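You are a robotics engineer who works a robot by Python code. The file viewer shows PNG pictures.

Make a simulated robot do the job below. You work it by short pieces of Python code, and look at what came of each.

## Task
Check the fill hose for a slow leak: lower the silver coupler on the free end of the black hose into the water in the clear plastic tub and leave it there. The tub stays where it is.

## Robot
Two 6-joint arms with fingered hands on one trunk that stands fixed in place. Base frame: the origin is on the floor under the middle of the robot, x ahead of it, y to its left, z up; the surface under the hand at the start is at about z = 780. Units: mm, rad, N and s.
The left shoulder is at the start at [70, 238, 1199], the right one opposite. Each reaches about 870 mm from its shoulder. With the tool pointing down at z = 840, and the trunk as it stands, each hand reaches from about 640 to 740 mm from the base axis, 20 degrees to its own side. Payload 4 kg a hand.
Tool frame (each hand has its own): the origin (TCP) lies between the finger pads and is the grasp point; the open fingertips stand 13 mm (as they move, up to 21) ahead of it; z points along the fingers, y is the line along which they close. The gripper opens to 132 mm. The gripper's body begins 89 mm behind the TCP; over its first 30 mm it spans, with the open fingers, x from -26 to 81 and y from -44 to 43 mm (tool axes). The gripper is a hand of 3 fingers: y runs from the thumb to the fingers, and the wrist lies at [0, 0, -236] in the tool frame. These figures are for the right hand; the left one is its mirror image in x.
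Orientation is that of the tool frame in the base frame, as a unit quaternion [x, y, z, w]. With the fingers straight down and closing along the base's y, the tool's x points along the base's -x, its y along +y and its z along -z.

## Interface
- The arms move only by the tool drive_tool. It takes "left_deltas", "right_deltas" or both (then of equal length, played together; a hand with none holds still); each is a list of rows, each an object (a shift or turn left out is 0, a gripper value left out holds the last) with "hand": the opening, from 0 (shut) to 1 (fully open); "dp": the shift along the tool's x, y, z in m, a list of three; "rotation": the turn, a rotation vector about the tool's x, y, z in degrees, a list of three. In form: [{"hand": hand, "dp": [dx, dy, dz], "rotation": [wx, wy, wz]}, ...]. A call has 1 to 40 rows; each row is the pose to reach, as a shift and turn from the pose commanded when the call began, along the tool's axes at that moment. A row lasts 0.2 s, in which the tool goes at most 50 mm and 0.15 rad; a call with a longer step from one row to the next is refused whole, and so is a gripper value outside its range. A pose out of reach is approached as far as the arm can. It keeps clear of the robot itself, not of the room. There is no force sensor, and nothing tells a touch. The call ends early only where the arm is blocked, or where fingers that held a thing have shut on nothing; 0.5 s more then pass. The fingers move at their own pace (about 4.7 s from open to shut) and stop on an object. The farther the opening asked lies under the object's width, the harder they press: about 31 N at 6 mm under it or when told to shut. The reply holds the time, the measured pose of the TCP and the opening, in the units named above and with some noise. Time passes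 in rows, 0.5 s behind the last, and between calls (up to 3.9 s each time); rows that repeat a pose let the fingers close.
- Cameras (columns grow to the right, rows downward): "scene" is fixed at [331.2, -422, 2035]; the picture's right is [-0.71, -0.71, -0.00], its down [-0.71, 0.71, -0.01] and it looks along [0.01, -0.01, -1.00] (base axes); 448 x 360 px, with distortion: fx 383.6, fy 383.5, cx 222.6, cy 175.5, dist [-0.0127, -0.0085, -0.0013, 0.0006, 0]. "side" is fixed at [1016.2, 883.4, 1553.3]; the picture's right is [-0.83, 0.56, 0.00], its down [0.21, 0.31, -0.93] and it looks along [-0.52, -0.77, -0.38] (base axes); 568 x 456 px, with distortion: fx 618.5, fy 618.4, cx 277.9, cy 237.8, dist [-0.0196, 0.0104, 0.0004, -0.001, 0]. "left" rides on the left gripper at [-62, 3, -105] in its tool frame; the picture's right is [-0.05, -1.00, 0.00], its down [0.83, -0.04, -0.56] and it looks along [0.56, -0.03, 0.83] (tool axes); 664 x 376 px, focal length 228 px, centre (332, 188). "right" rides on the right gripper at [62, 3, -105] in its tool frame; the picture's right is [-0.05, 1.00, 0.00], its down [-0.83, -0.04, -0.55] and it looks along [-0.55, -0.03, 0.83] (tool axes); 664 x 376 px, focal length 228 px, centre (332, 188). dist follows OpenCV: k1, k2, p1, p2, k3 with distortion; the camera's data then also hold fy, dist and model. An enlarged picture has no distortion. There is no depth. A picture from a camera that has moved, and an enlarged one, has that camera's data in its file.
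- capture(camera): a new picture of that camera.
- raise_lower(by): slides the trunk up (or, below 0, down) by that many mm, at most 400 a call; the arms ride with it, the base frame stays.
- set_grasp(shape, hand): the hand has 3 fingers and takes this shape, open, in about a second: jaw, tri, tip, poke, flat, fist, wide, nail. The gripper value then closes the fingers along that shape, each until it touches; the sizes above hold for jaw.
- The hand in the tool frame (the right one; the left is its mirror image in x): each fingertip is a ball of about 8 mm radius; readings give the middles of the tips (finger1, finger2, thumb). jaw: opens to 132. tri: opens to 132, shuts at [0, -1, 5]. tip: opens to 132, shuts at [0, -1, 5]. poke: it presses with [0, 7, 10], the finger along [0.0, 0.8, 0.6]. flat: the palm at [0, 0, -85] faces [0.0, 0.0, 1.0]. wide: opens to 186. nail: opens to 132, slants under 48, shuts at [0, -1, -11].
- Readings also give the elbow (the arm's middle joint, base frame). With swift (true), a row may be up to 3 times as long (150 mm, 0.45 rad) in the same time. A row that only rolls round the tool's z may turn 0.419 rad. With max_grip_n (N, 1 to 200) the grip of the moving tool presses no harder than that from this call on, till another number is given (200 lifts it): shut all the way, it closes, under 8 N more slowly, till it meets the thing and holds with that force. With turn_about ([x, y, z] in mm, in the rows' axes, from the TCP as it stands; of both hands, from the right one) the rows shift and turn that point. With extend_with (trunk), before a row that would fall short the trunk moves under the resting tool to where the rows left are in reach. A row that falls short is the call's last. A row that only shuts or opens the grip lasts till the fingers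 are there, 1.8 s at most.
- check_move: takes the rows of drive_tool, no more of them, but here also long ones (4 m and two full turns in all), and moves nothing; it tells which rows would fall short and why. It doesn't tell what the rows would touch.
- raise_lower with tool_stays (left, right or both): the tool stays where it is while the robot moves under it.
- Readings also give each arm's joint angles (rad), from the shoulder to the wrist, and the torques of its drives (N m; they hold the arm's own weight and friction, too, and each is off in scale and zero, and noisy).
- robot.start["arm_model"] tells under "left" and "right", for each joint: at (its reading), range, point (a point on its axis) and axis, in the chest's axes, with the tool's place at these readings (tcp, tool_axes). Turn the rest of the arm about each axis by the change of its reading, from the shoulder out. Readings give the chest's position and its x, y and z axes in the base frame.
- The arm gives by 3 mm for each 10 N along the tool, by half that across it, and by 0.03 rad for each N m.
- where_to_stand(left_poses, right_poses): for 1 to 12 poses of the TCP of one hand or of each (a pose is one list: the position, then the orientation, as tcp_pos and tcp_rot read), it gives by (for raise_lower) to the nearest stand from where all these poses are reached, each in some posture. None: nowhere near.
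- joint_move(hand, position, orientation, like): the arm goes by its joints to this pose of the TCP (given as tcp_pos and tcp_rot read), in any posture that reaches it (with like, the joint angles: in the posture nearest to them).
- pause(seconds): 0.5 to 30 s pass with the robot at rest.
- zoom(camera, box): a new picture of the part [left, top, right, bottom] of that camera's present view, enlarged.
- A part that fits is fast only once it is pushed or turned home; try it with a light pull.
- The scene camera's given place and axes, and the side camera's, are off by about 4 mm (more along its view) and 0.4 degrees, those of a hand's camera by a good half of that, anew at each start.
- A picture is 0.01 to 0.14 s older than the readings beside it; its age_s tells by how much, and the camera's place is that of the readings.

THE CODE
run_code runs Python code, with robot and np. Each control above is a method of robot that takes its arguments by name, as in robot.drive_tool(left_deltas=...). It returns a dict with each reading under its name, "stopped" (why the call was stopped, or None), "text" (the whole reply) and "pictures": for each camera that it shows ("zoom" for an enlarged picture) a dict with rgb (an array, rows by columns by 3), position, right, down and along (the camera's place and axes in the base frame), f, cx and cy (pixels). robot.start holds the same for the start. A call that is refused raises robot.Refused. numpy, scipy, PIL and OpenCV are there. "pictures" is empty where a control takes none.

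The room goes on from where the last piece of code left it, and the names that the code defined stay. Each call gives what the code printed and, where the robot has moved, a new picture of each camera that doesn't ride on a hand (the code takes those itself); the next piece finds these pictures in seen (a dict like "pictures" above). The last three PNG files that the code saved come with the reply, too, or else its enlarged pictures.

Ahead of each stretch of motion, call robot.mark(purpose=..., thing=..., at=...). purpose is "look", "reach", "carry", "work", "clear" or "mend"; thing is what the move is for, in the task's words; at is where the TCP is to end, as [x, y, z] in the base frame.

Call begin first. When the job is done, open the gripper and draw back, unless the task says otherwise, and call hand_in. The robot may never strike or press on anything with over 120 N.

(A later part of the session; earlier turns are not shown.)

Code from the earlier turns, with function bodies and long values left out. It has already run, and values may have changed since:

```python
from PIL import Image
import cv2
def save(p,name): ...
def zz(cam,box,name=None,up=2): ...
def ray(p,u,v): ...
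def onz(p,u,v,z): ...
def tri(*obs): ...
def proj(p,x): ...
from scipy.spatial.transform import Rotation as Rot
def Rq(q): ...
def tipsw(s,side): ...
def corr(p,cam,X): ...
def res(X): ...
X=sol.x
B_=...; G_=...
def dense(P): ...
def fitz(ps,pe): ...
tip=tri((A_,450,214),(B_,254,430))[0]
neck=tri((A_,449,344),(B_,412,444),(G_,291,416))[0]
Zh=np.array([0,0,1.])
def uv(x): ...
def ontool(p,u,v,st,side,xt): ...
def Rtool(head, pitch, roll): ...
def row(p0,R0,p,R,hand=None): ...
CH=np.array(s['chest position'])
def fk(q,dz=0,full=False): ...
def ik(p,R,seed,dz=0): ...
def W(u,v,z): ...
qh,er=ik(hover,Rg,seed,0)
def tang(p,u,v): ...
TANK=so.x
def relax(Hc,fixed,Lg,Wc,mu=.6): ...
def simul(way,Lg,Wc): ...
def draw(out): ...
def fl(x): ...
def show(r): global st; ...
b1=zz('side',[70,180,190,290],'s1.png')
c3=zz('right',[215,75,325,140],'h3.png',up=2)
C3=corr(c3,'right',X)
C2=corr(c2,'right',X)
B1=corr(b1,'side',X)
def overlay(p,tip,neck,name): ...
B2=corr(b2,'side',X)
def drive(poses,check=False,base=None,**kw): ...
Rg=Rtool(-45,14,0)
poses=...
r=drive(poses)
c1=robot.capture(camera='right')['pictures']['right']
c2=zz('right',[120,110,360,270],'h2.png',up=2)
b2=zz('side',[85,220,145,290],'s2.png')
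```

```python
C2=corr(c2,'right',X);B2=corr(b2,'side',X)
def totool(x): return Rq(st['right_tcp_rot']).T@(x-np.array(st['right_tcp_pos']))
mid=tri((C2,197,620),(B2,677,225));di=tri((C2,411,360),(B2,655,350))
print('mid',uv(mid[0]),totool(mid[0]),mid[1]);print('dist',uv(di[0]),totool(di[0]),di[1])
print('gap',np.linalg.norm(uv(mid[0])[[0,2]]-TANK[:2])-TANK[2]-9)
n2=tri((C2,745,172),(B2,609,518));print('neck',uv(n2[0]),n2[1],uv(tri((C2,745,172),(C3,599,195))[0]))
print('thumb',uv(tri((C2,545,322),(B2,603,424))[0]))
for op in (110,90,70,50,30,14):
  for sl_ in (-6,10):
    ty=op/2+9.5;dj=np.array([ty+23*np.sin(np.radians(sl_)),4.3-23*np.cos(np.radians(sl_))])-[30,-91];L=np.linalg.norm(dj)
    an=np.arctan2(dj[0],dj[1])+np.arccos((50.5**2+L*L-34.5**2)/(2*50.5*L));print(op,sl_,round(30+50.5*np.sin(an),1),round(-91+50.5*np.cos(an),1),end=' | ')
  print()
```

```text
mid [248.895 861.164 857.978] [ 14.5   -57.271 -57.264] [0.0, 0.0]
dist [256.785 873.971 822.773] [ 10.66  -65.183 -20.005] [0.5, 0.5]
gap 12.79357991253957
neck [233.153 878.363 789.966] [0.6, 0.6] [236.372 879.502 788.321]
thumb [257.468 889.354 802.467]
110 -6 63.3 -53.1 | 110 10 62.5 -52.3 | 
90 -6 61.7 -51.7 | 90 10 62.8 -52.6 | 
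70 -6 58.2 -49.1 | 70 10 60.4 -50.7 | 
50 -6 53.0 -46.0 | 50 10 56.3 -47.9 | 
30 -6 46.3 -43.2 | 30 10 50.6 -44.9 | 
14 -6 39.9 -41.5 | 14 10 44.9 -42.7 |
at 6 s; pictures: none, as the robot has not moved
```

```python
print(ontool(C2,197,620,st,'right',11),uv(onz(C2,745,172,790)))
robot.mark(purpose='reach',thing='silver coupler',at=fl(W(211,890,798)))
ops=np.linspace(107,38,14)
us=np.interp(ops,[14,30,50,70,90,110],[212,206.5,200,195.5,193,191.8])
zs=[801.5,799]+[798.4]*12
poses=[(W(u,890.5,z),Rg,op/132) for u,z,op in zip(us,zs,ops)]
r=drive(poses,max_grip_n=15)
c1=robot.capture(camera='right')['pictures']['right'];save(c1,'h1.png')
c2=zz('right',[190,110,430,270],'h2.png',up=2)
b2=zz('side',[85,220,145,290],'s2.png')
```

```text
[ 11.    -61.611 -53.792] [233.188 879.023 790.   ]
t 10.8 stopped None tcp [204.99 889.47 798.8 ] open 37.7 chest [1.9, -0.2, 1138.9]
 axes x [-0.006 -0.97  -0.242] y [-1.     0.007 -0.002] z [ 0.004  0.242 -0.97 ]
 tips [[11.9, 26.4, 5.0], [-12.2, 27.1, 5.4], [-0.3, -26.9, 4.3]] [array([178.536, 879.315, 791.014]), array([177.987, 902.801, 796.452]), array([231.908, 890.614, 794.758])]
 q [0.826, 0.956, 0.0, 0.559, -2.559, 1.382, 1.595] tau [11.25, 10.31, 0.06, 4.92, 0.01, -0.11, 0.07]
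at 11 s; pictures: scene, side, h1.png, h2.png, s2.png
```

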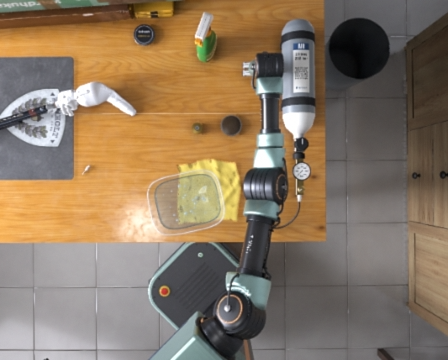

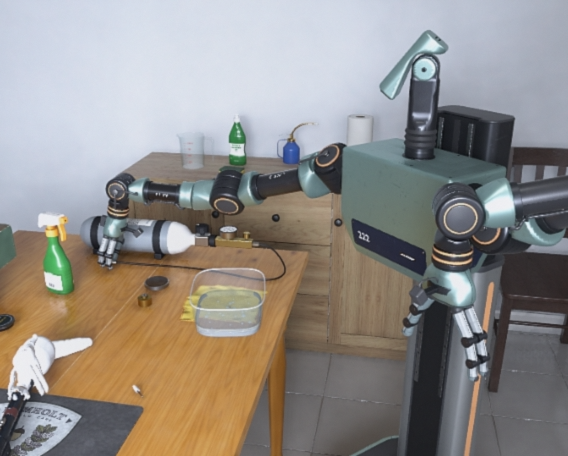

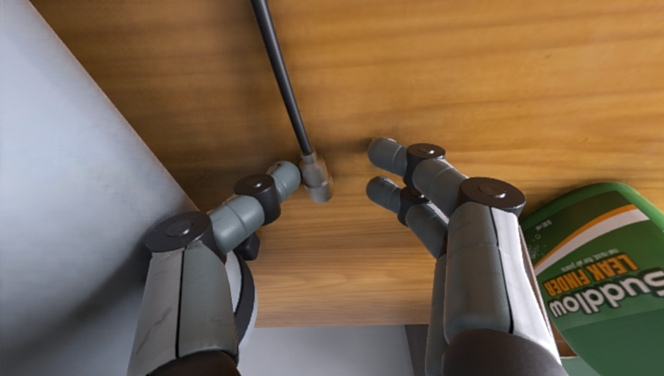

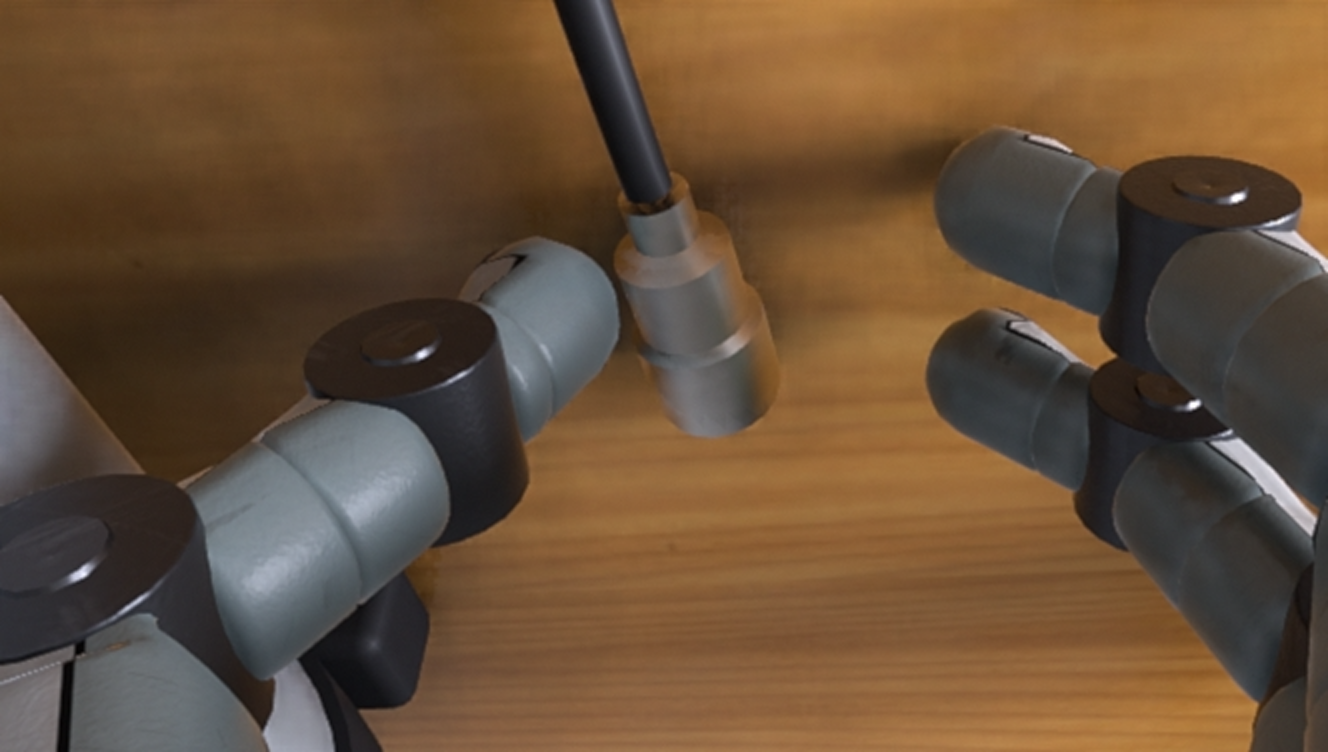

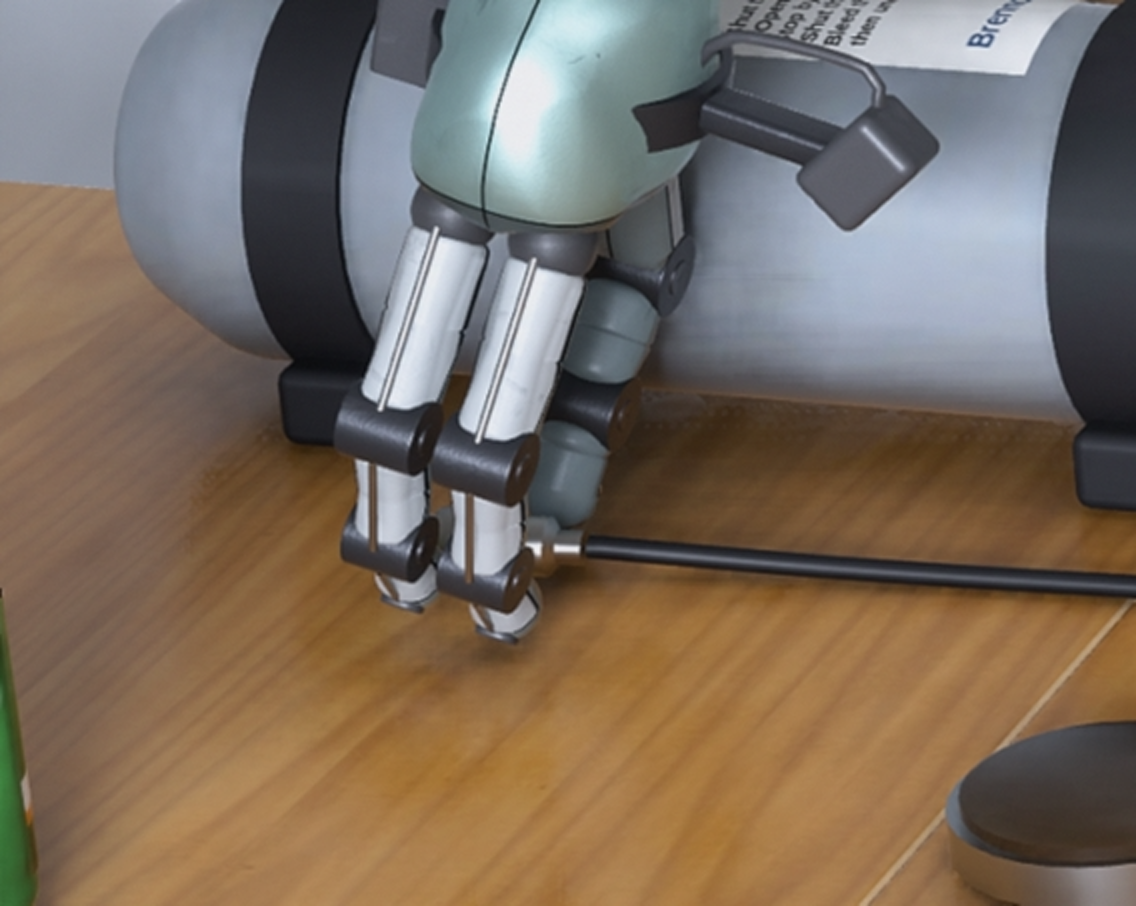

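```python
C2=corr(c2,'right',X);B2=corr(b2,'side',X)
km=ontool(C2,50,553,st,'right',11);kw=uv(np.array(st['right_tcp_pos'])+Rq(st['right_tcp_rot'])@(km*[0,1,1]))
print('mid',km,kw,'gap',np.linalg.norm(kw[[0,2]]-TANK[:2])-TANK[2]-9,'dist',ontool(C2,400,343,st,'right',10.5))
n2=tri((C2,653,194),(B2,584,545));print('neck',uv(n2[0]),n2[1])
for nm,u,v in (('neck',653,194),('rear',673,248),('step',699,326),('tip',722,390)):print(nm,uv(onz(C2,u,v,790)))
print([proj(C2,t) for t in tipsw(st,'right')],[proj(B2,t) for t in tipsw(st,'right')])
c3=zz('right',[270,125,410,215],'h3.png',up=2)
```

```text
mid [ 11.    -52.048 -48.5  ] [256.855 877.382 845.972] gap 2.8358351880931565 dist [ 10.5   -34.492 -20.855]
neck [217.784 877.79  790.21 ] [0.8, 0.8]
neck [217.818 879.001 790.   ]
rear [216.547 887.184 790.   ]
step [214.84  900.518 790.   ]
tip [213.003 913.109 790.   ]
[array([1003.829,  183.474]), array([995.222, 361.642]), array([545.543, 303.092])] [array([500.784, 609.735]), array([399.863, 580.723]), array([553.286, 495.882])]
at 11 s; pictures: h3.png
```

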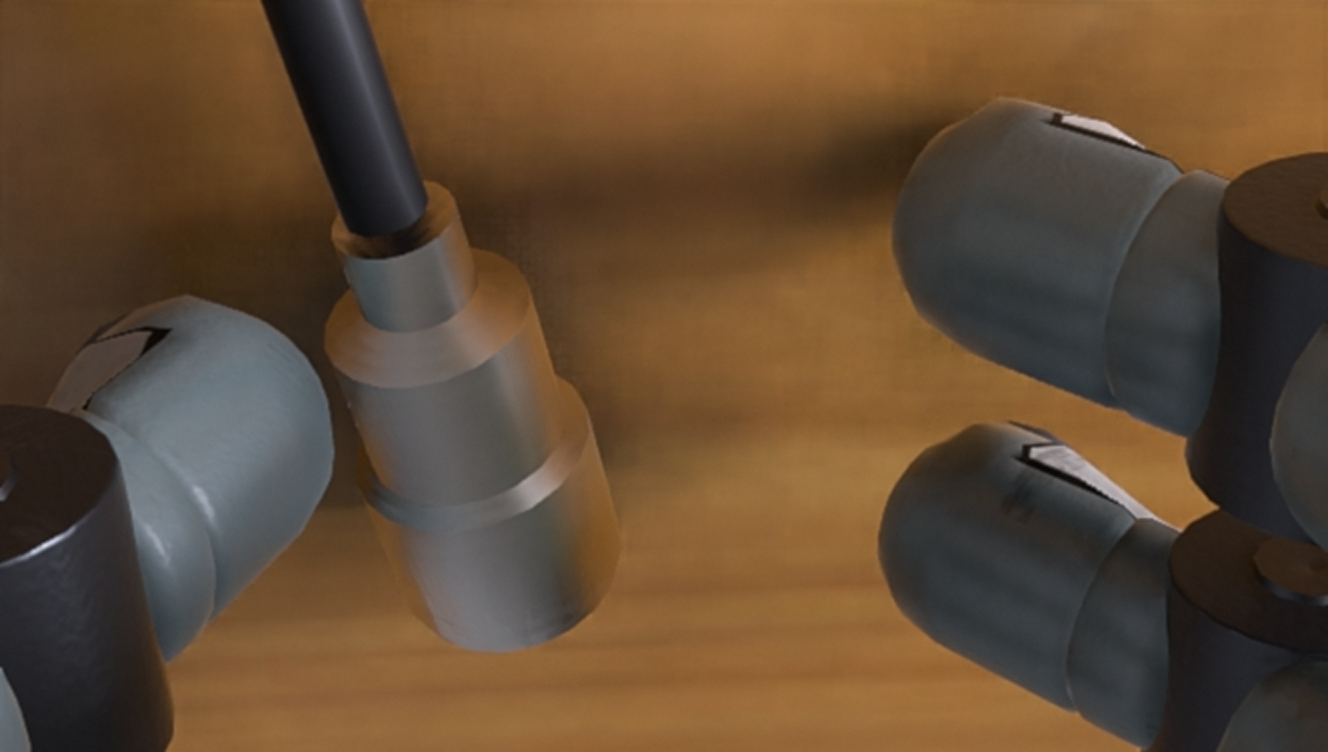

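```python
robot.mark(purpose='reach',thing='silver coupler',at=fl(W(209,895.5,797)))
Rg2=Rtool(-44,13.4,0)
poses=[(W(205.3,893,797.8),Rtool(-44.6,13.7,0),32/132),(W(206.3,895.5,797),Rg2,27/132),(W(207.8,895.5,797),Rg2,22/132),(W(209,895.5,797),Rg2,17/132),(W(209,895.5,797),Rg2,0)]
r=drive(poses,max_grip_n=15);print(r['text'][:300])
c2=zz('right',[250,115,430,225],'h2.png',up=2)
b2=zz('side',[85,220,145,290],'s2.png')
```

```text
t 12.6 stopped None tcp [207.677 895.975 798.3  ] open 15.5 chest [1.6, -0.0, 1139.3]
 axes x [ 0.023 -0.973 -0.231] y [-1.    -0.024  0.   ] z [-0.006  0.231 -0.973]
 tips [[12.0, 11.8, 2.8], [-12.4, 13.3, 4.2], [0.2, -11.5, 2.2]] [array([196.144, 884.665, 792.809]), array([194.067, 908.686, 797.083]), array([219.165, 896.565, 796.109])]
 q [1.061, 0.925, 0.0, 0.276, -2.71, 1.293, 1.45] tau [11.66, 6.56, 0.33, 4.23, -0.09, -0.03, 0.05]
t: 12.6
left_tcp_pos: [315.1, 326.2, 1009.1]
left_tcp_rot: [0.0, 1.0, -0.001, -0.001]
left_opening: 131.9
left_shape: jaw
left_fingertips: [[-12.2, 73.8, 5.2], [12.1, 73.9, 4.9], [-0.3, -75.1, 4.5]]
left_joint angles: [0.22, 2.101, 0.0, 2.424, -1.045, 1.34, -0.84]
left_joint torques: [5.89, 13.94, 0
at 13 s; pictures: scene, side, h2.png, s2.png
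```

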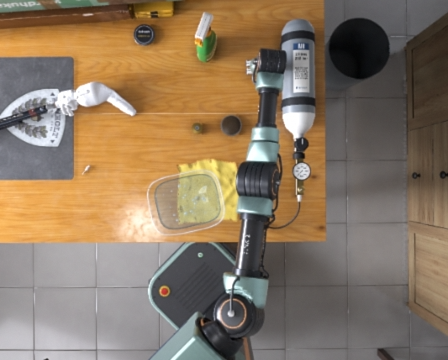

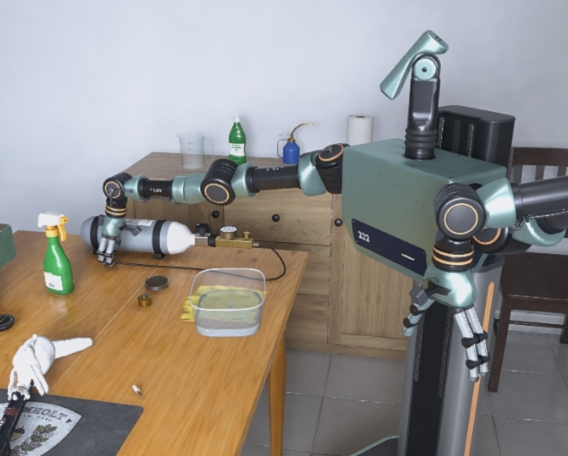

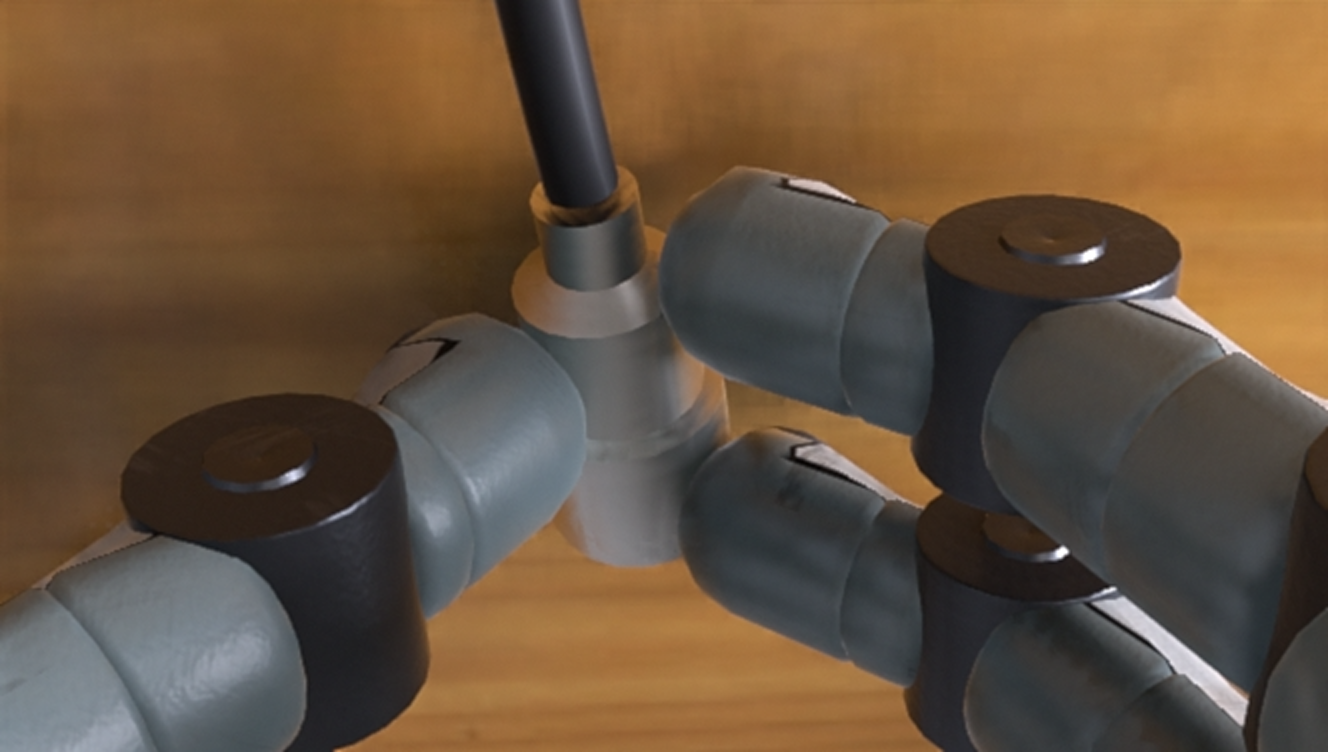

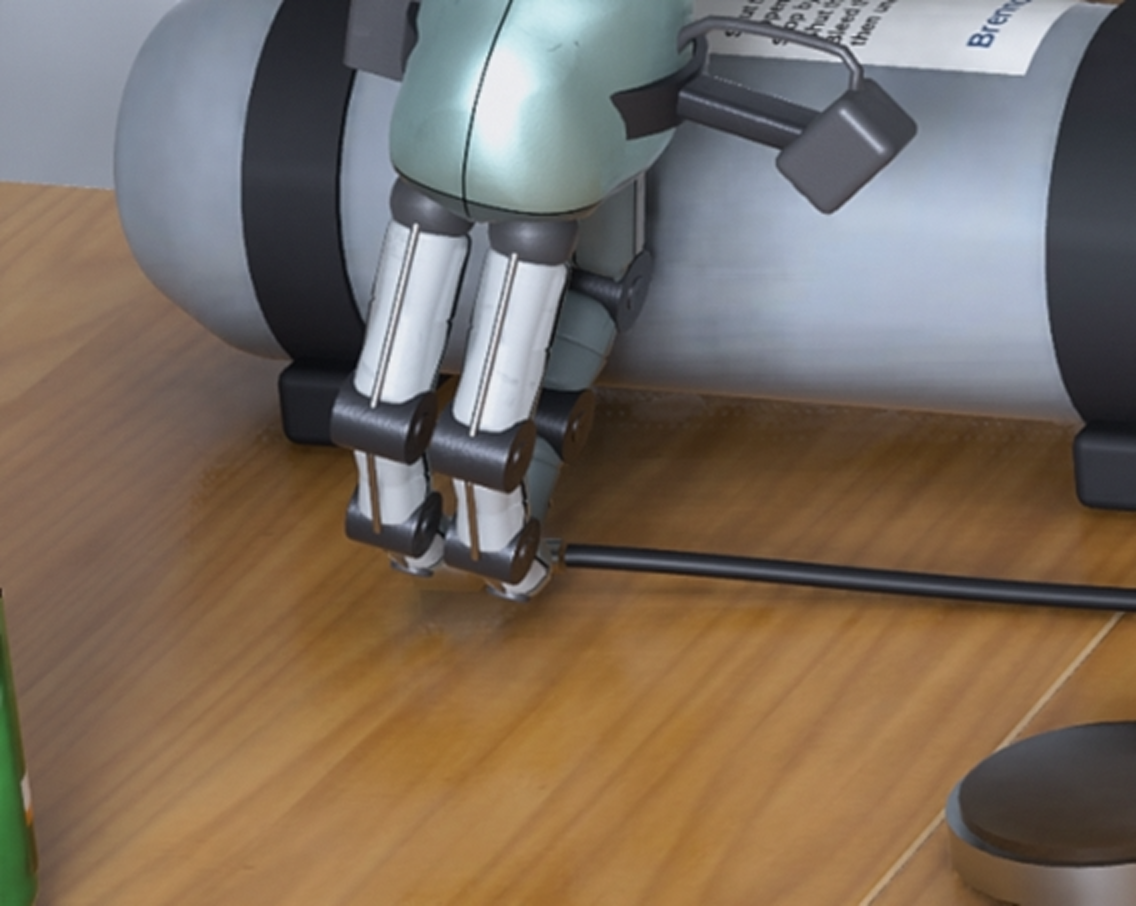

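```python
robot.mark(purpose='carry',thing='silver coupler',at=fl(W(-45,460,802)))
c2old=c2
poses=[(W(207.5,895.5,801),Rg2,None),(W(207,894.5,806),Rtool(-43.5,13.4,0),None),(W(206,893,812),Rtool(-43,13.4,0),None)]
r=drive(poses)
c2=zz('right',[250,115,430,225],'h2.png',up=2)
b2=zz('side',[85,220,145,290],'s2.png')
```

```text
t 13.7 stopped None tcp [206.829 893.712 810.7  ] open 9.6 chest [1.9, -1.3, 1138.4]
 axes x [ 0.023 -0.973 -0.228] y [-1.    -0.024  0.002] z [-0.007  0.228 -0.974]
 tips [[12.7, 9.4, 4.4], [-12.5, 9.6, 3.9], [-0.2, -8.4, 1.9]] [array([197.695, 882.129, 803.53 ]), array([196.914, 906.537, 809.773]), array([215.208, 894.544, 808.883])]
 q [0.93, 0.951, 0.0, 0.466, -2.621, 1.391, 1.515] tau [12.41, 8.65, -0.01, 4.31, -0.11, -0.18, 0.01]
at 14 s; pictures: scene, side, h2.png, s2.png
```

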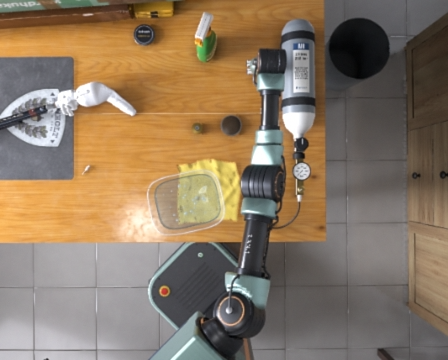

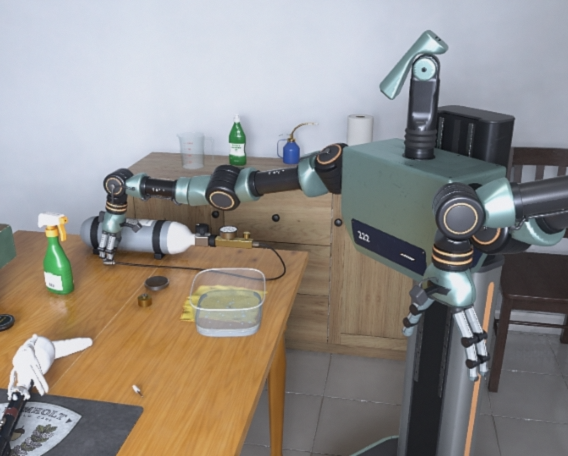

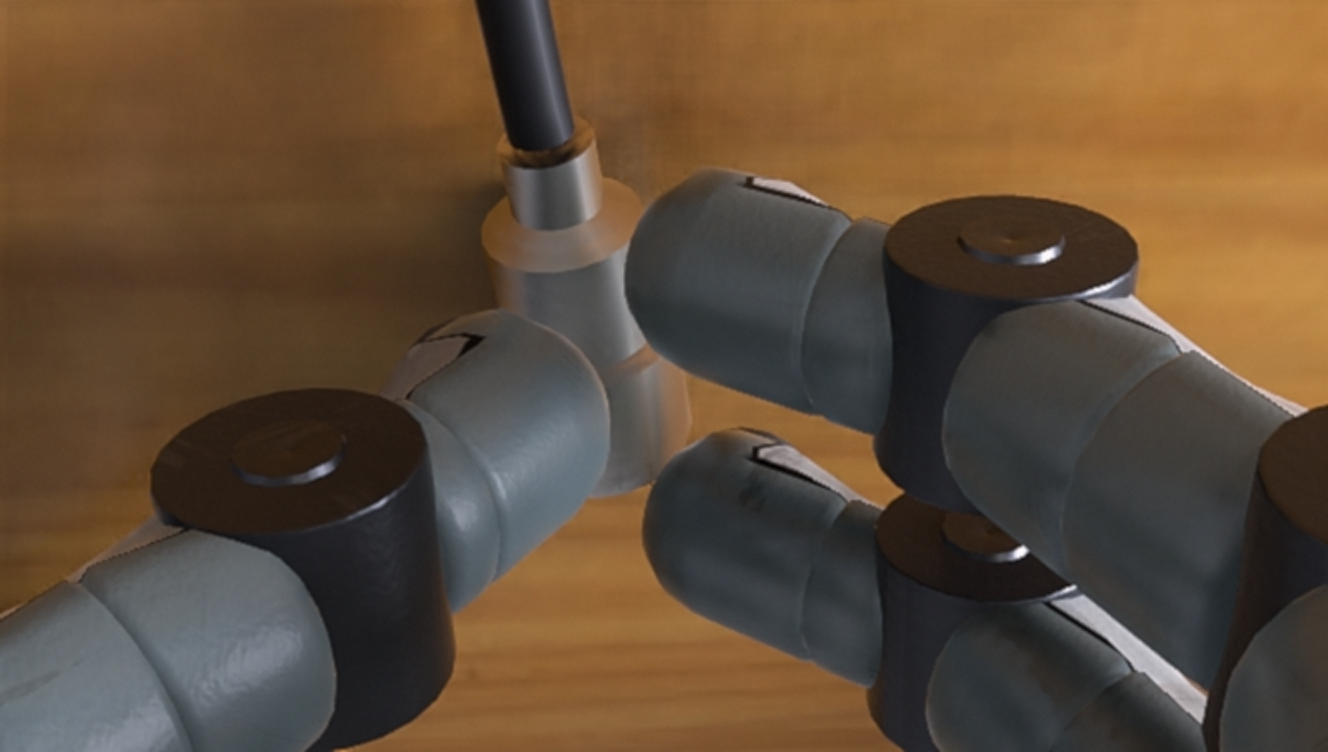

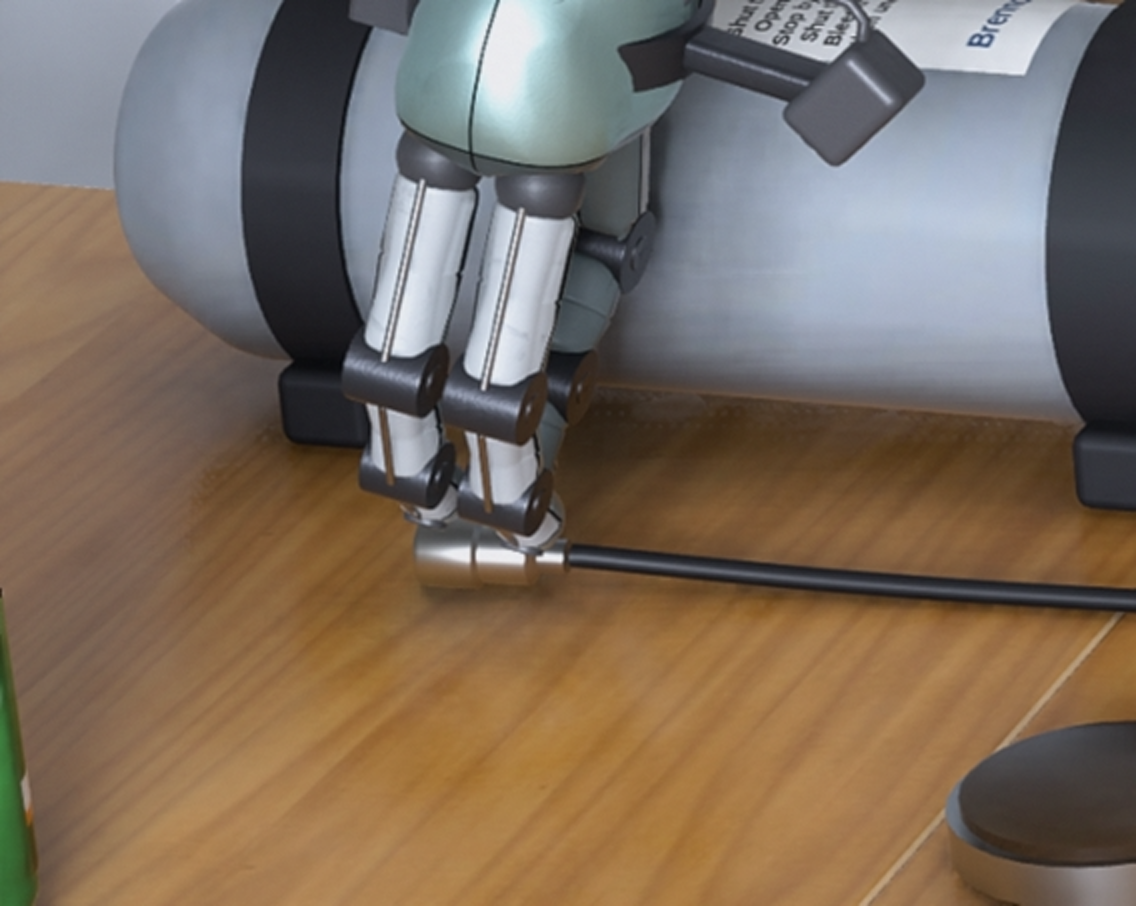

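```python
C2=corr(c2,'right',X);B2=corr(b2,'side',X)
n2=tri((C2,546,141),(B2,568,556));print('neck',uv(n2[0]),n2[1])
n3=tri((C2,563,224),(B2,532,556));print('rear',uv(n3[0]),n3[1])
for nm,u,v in (('neck',546,141),('rear',563,224),('tip',607,440)):print(nm,uv(onz(C2,u,v,789.5)))
dep=(n3[0]-C2['position'])@C2['along'];print('rear dia',164*dep/C2['f'],'neck dia',99*dep/C2['f'])
T_=tipsw(st,'right');print([proj(C2,t) for t in T_],[C2['f']/((t-C2['position'])@C2['along']) for t in T_])
# table: seam crossing and cradle foot's lower edge
print('foot bottom',uv(tri((G_,98,545),(B_,48,371))[0]))
sc2=zz('scene',[180,95,260,150],'t1.png');sd2=zz('side',[120,250,190,310],'t2.png')
```

```text
neck [211.705 879.023 789.986] [0.8, 0.8]
rear [210.702 887.389 789.789] [0.8, 0.8]
neck [211.629 880.334 789.5  ]
rear [210.635 888.659 789.5  ]
tip [207.562 914.58  789.5  ]
rear dia 13.831302076110534 neck dia 8.349383570335018
[array([728.484, 261.729]), array([733.679, 537.421]), array([507.278, 434.441])] [np.float64(13.194154004525632), np.float64(11.842573275153217), np.float64(12.604580770490271)]
foot bottom [273.666 979.608 783.888]
at 14 s; pictures: t1.png, t2.png
```

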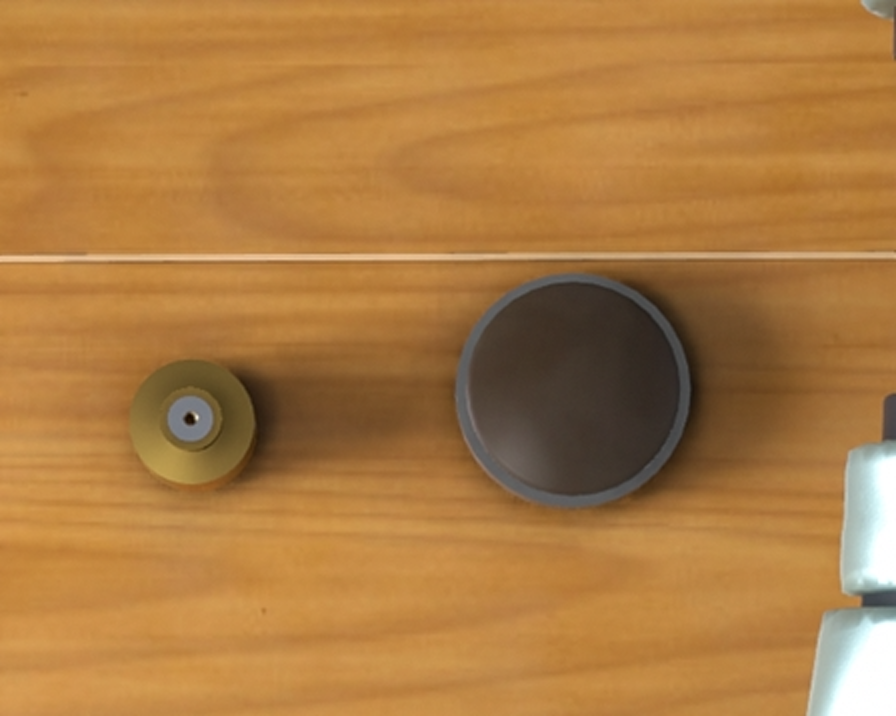

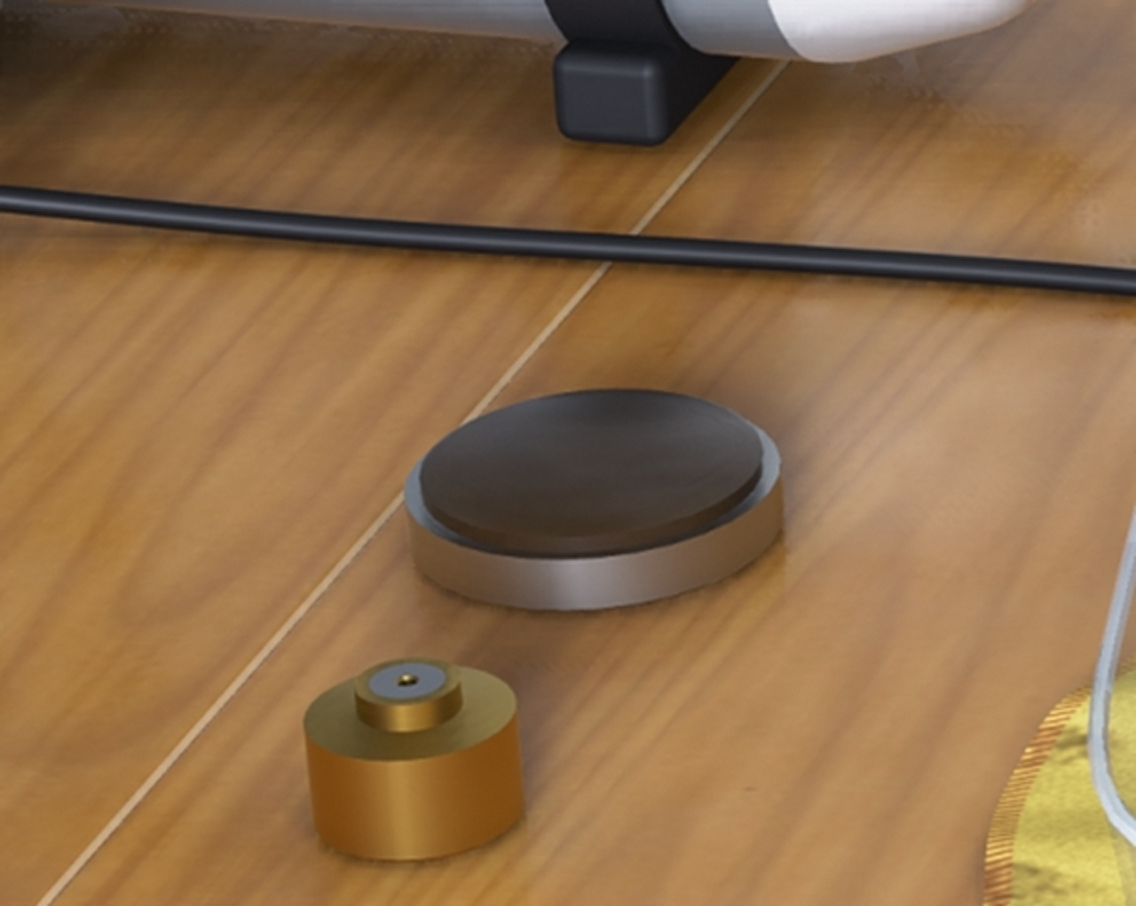

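```python
qn=np.array(st['right_joint angles']);pf,Rf=fk(qn,st['chest position'][2]-CH[2]);off=np.array(st['right_tcp_pos'])-pf
print(uv(off),Rot.from_matrix(Rf.T@Rq(st['right_tcp_rot'])).as_rotvec(degrees=True))
print(uv(W(207.7,896,798.3)-fk(np.array([1.061,0.925,0,0.276,-2.71,1.293,1.45]),-60)[0]))
for dz in (-60,-100,-140):
  for hd,pt,ro in ((-41,12.5,-4.5),(-41,13,-4.5),(-41,14,-5),(-41,15.5,-5.5)):
    R=Rtool(hd,pt,ro);p=W(204,895.5,794.5)
    q,er=ik(p-off,R,qn,dz)
    tp=[uv(p+R@t) for t in ([12,14,5],[-12,16,5],[0,-15,4.3])]
    kn=uv(p+R@[0,-48.7,-47]);print(dz,pt,ro,q,er,[round(t[2],1) for t in tp],'gap',round(np.linalg.norm(kn[[0,2]]-TANK[:2])-TANK[2]-9,1))
```

```text
[-1.172  4.134 -0.161] [-0.135 -0.031  0.071]
[-1.126  1.877 -1.529]
-60 12.5 -4.5 [ 1.107  0.941  0.     0.188 -2.644  1.275  1.331] 4.3 [np.float64(788.1), np.float64(793.5), np.float64(789.2)] gap 2.7
-60 13 -4.5 [ 1.105  0.941  0.     0.188 -2.64   1.268  1.329] 2.9 [np.float64(788.0), np.float64(793.6), np.float64(789.2)] gap 2.7
-60 14 -5 [ 1.099  0.945  0.     0.188 -2.619  1.257  1.319] 0.4 [np.float64(787.9), np.float64(793.9), np.float64(789.1)] gap 2.3
-60 15.5 -5.5 [ 0.887  0.975  0.     0.421 -2.455  1.311  1.399] 0.0 [np.float64(787.8), np.float64(794.4), np.float64(789.0)] gap 1.9
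-100 12.5 -4.5 [ 1.139  0.96   0.     0.269 -2.67   1.383  1.356] 0.0 [np.float64(788.1), np.float64(793.5), np.float64(789.2)] gap 2.7
-100 13 -4.5 [ 1.056  0.971  0.     0.361 -2.606  1.409  1.387] 0.0 [np.float64(788.0), np.float64(793.6), np.float64(789.2)] gap 2.7
-100 14 -5 [ 0.967  0.99   0.     0.452 -2.524  1.421  1.417] 0.0 [np.float64(787.9), np.float64(793.9), np.float64(789.1)] gap 2.3
-100 15.5 -5.5 [ 0.865  1.015  0.     0.552 -2.431  1.419  1.456] 0.0 [np.float64(787.8), np.float64(794.4), np.float64(789.0)] gap 1.9
-140 12.5 -4.5 [ 1.118  0.986  0.     0.411 -2.651  1.507  1.4  ] 0.0 [np.float64(788.1), np.float64(793.5), np.float64(789.2)] gap 2.7
-140 13 -4.5 [ 1.072  0.995  0.     0.459 -2.612  1.514  1.418] 0.0 [np.float64(788.0), np.float64(793.6), np.float64(789.2)] gap 2.7
-140 14 -5 [ 1.002  1.013  0.     0.527 -2.542  1.518  1.442] 0.0 [np.float64(787.9), np.float64(793.9), np.float64(789.1)] gap 2.3
-140 15.5 -5.5 [ 0.911  1.039  0.     0.611 -2.453  1.51   1.478] 0.0 [np.float64(787.8), np.float64(794.4), np.float64(789.0)] gap 1.9
at 14 s; pictures: none, as the robot has not moved
```

```python
robot.mark(purpose='mend',thing='silver coupler',at=fl(W(204,895.5,793.5)))
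Rg3=Rtool(-41,15.3,-5.3);hn=29/132
poses=[(W(205.5,894,810.7),Rtool(-43,13.8,-1),12/132),(W(204.5,894.5,810),Rtool(-42.5,14.3,-2.3),18/132),(W(204,895,809),Rtool(-42,14.8,-3.6),24/132),(W(204,895.3,807),Rtool(-41.5,15.1,-4.7),hn),(W(204,895.5,803),Rg3,hn),(W(204,895.5,798.5),Rg3,hn),(W(204,895.5,795.5),Rg3,hn),(W(204,895.5,793.7),Rg3,hn)]
drive(poses,check=True)
r=drive(poses)
c2=zz('right',[230,105,450,240],'h2.png',up=2)
b2=zz('side',[85,220,145,290],'s2.png')
```

```text
every row is in reach
right fingertips at the last pose, as now bent (base frame): [[486.0, -763.0, 786.0], [505.0, -777.0, 793.0], [483.0, -785.0, 790.0]]
t 15.7 stopped None tcp [204.707 894.985 796.8  ] open 29.7 chest [2.4, 0.9, 1138.4]
 axes x [ 0.076 -0.961 -0.267] y [-0.991 -0.102  0.084] z [-0.108  0.258 -0.96 ]
 tips [[11.4, 21.8, 5.6], [-11.5, 22.3, 5.3], [0.2, -22.9, 4.4]] [array([183.361, 883.259, 790.212]), array([181.157, 905.133, 796.646]), array([226.949, 898.256, 790.602])]
 q [0.929, 0.969, 0.0, 0.386, -2.491, 1.306, 1.379] tau [9.86, 6.58, -0.11, 2.32, -0.01, 0.42, 0.07]
at 16 s; pictures: scene, side, h2.png, s2.png
```

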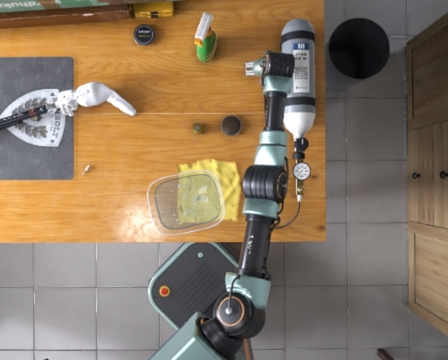

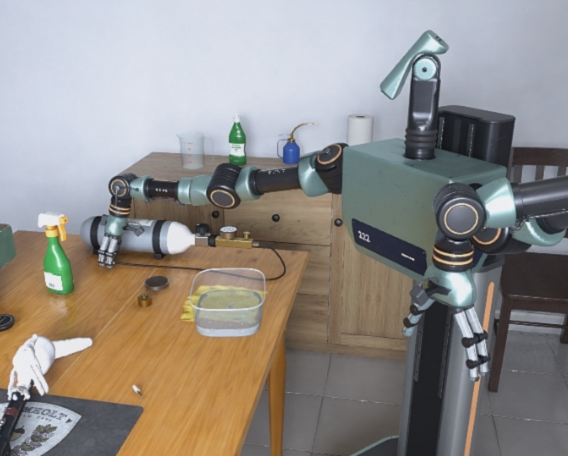

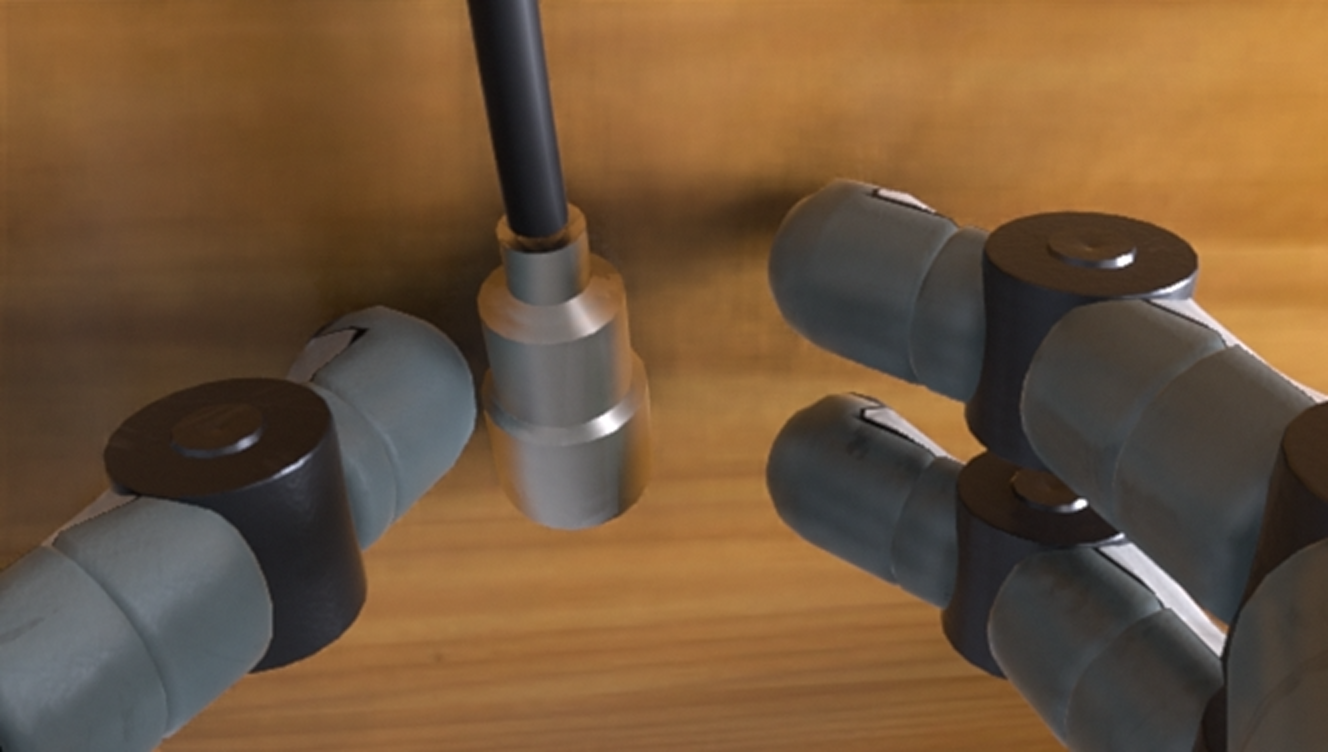

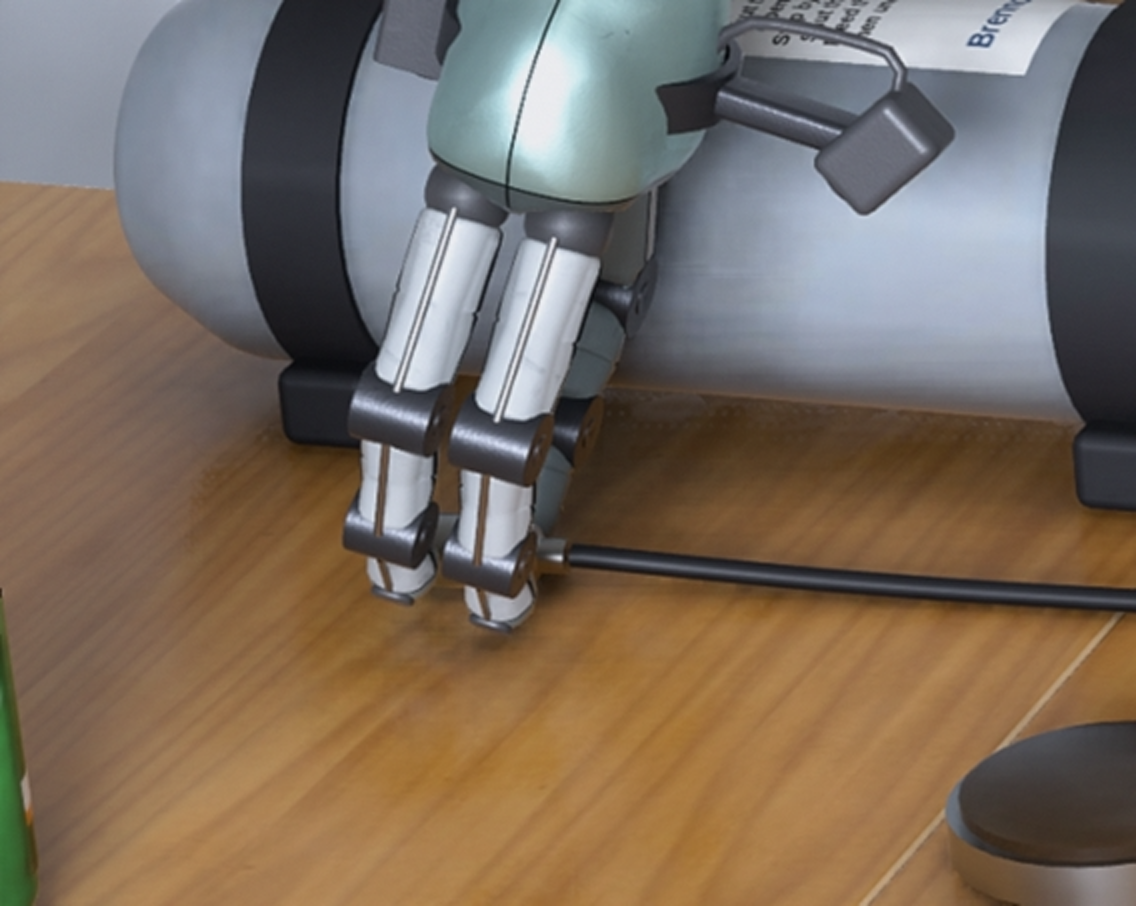

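```python
r=robot.drive_tool(right_deltas=[{'hand':0.0}],max_grip_n=8);show(r)
c2=zz('right',[250,115,430,225],'h2.png',up=2)
b2=zz('side',[85,220,145,290],'s2.png')
```

```text
t 18.0 stopped None tcp [204.    894.702 796.7  ] open 13.3 chest [2.7, 0.9, 1138.3]
 axes x [ 0.074 -0.96  -0.269] y [-0.99  -0.103  0.095] z [-0.119  0.259 -0.958]
 tips [[11.7, 9.4, 4.6], [-12.0, 9.8, 4.0], [0.1, -15.7, 2.7]] [array([195.007, 883.693, 790.042]), array([192.937, 906.258, 797.024]), array([219.232, 896.916, 792.589])]
 q [0.922, 0.972, 0.0, 0.389, -2.471, 1.307, 1.379] tau [8.85, 8.26, 0.03, 3.37, -0.47, 0.0, 0.02]
at 18 s; pictures: scene, side, h2.png, s2.png
```

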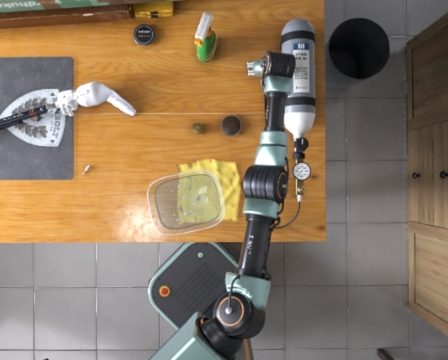

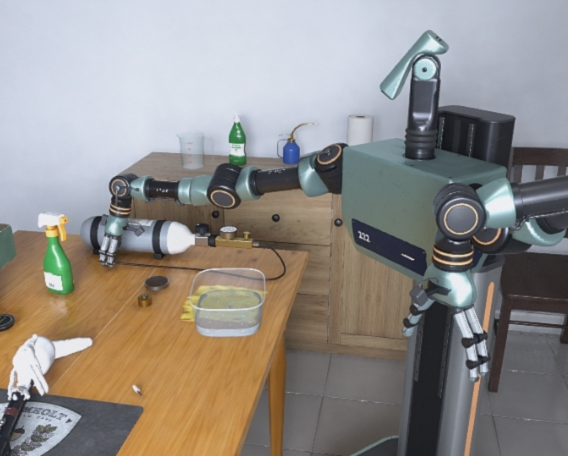

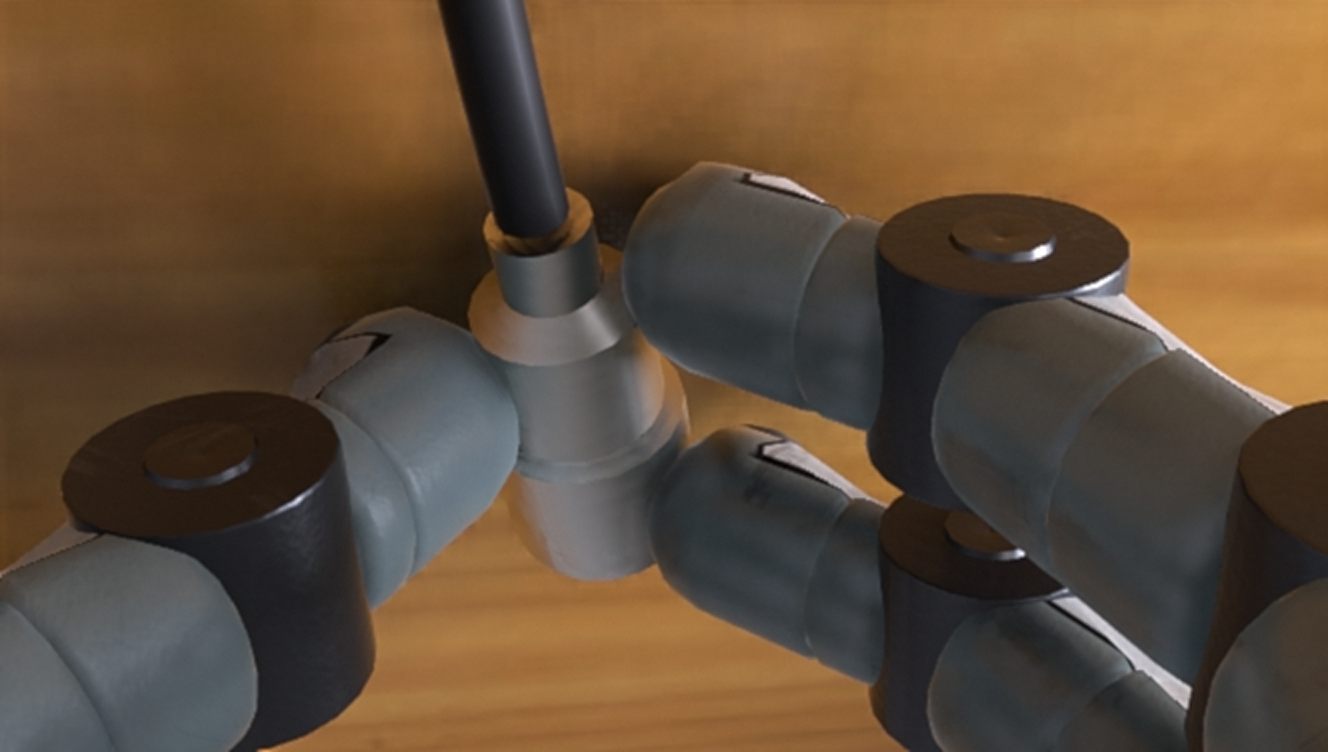

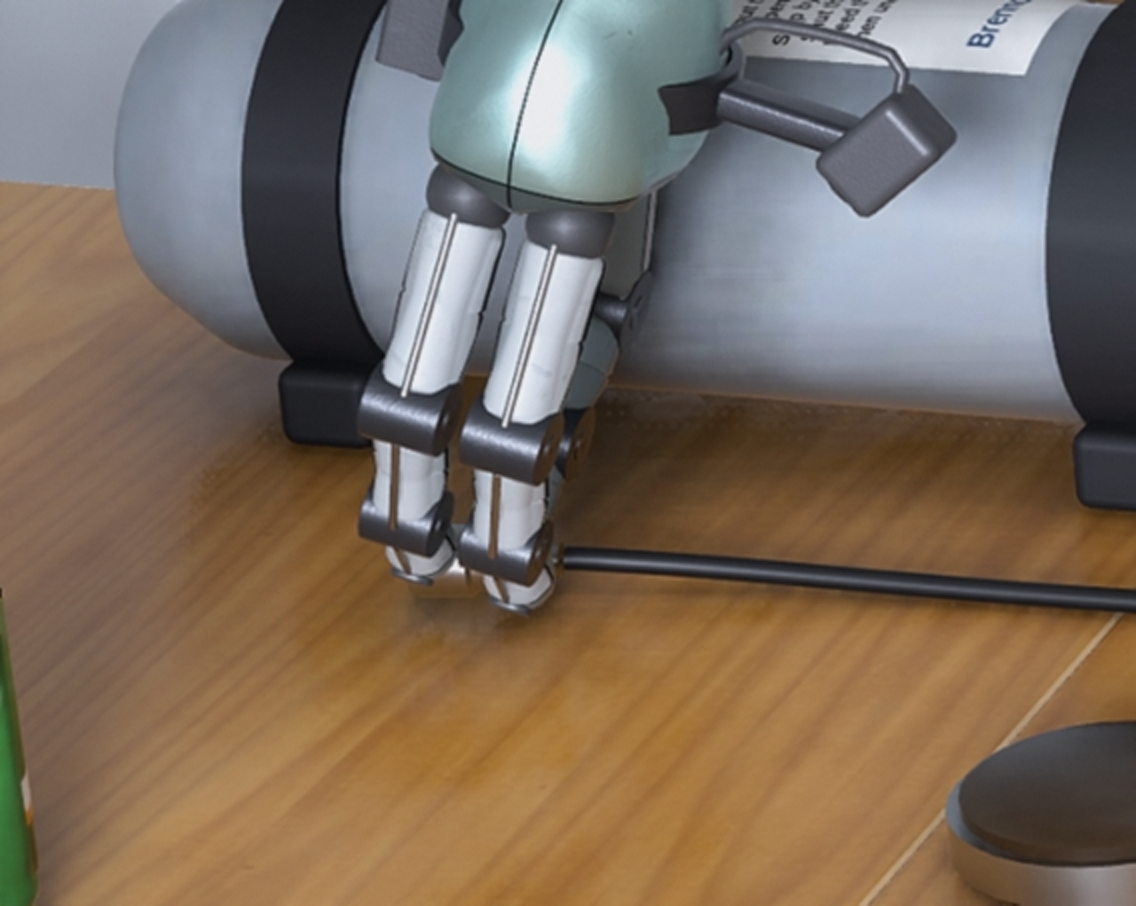

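```python
cmd=(W(204,895.5,793.7),Rg3)
robot.mark(purpose='mend',thing='silver coupler',at=fl(W(172,845,792.7)))
poses=[]
for t in np.linspace(0,1,11)[1:]:
    e_=t*t*(3-2*t)
    poses.append((W(204-32*e_,895.5-50.5*e_,793.7-1.0*e_),Rtool(-41+20*e_,15.3-12.3*e_,-5.3+4.3*e_),None))
drive(poses,check=True,base=cmd)
for p,R,_ in poses[1::2]:print(ik(p,R,qn,-60))
r=drive(poses,base=cmd);cmd=poses[-1][:2]
c1=robot.capture(camera='right')['pictures']['right'];save(c1,'h1.png')
c2=zz('right',[250,115,430,225],'h2.png',up=2)
b2=zz('side',[90,225,190,300],'s2.png')
```

```text
every row is in reach
right fingertips at the last pose, as now bent (base frame): [[467.0, -706.0, 787.0], [490.0, -713.0, 789.0], [469.0, -734.0, 789.0]]
(array([ 1.057,  0.944,  0.   ,  0.239, -2.587,  1.279,  1.304]), 0.0)
(array([ 1.009,  0.937,  0.   ,  0.316, -2.579,  1.369,  1.27 ]), 0.0)
(array([ 0.963,  0.924,  0.   ,  0.398, -2.585,  1.465,  1.226]), 0.0)
(array([ 0.924,  0.911,  0.   ,  0.469, -2.594,  1.542,  1.19 ]), 0.0)
(array([ 0.907,  0.905,  0.   ,  0.5  , -2.599,  1.573,  1.175]), 0.0)
t 20.4 stopped None tcp [171.756 845.912 798.2  ] open 13.0 chest [2.3, 0.8, 1138.3]
 axes x [ 0.409 -0.91  -0.067] y [-0.912 -0.411  0.012] z [-0.039  0.056 -0.998]
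 tips [[12.3, 7.7, 4.6], [-12.0, 9.8, 4.0], [0.1, -15.7, 2.7]] [array([169.595, 831.812, 792.883]), array([157.756, 853.027, 795.131]), array([186.004, 852.425, 795.307])]
 q [0.846, 0.923, 0.0, 0.585, -2.545, 1.593, 1.206] tau [9.29, 5.77, 0.08, 1.57, 0.35, 0.8, 0.0]
at 20 s; pictures: scene, side, h1.png, h2.png, s2.png
```

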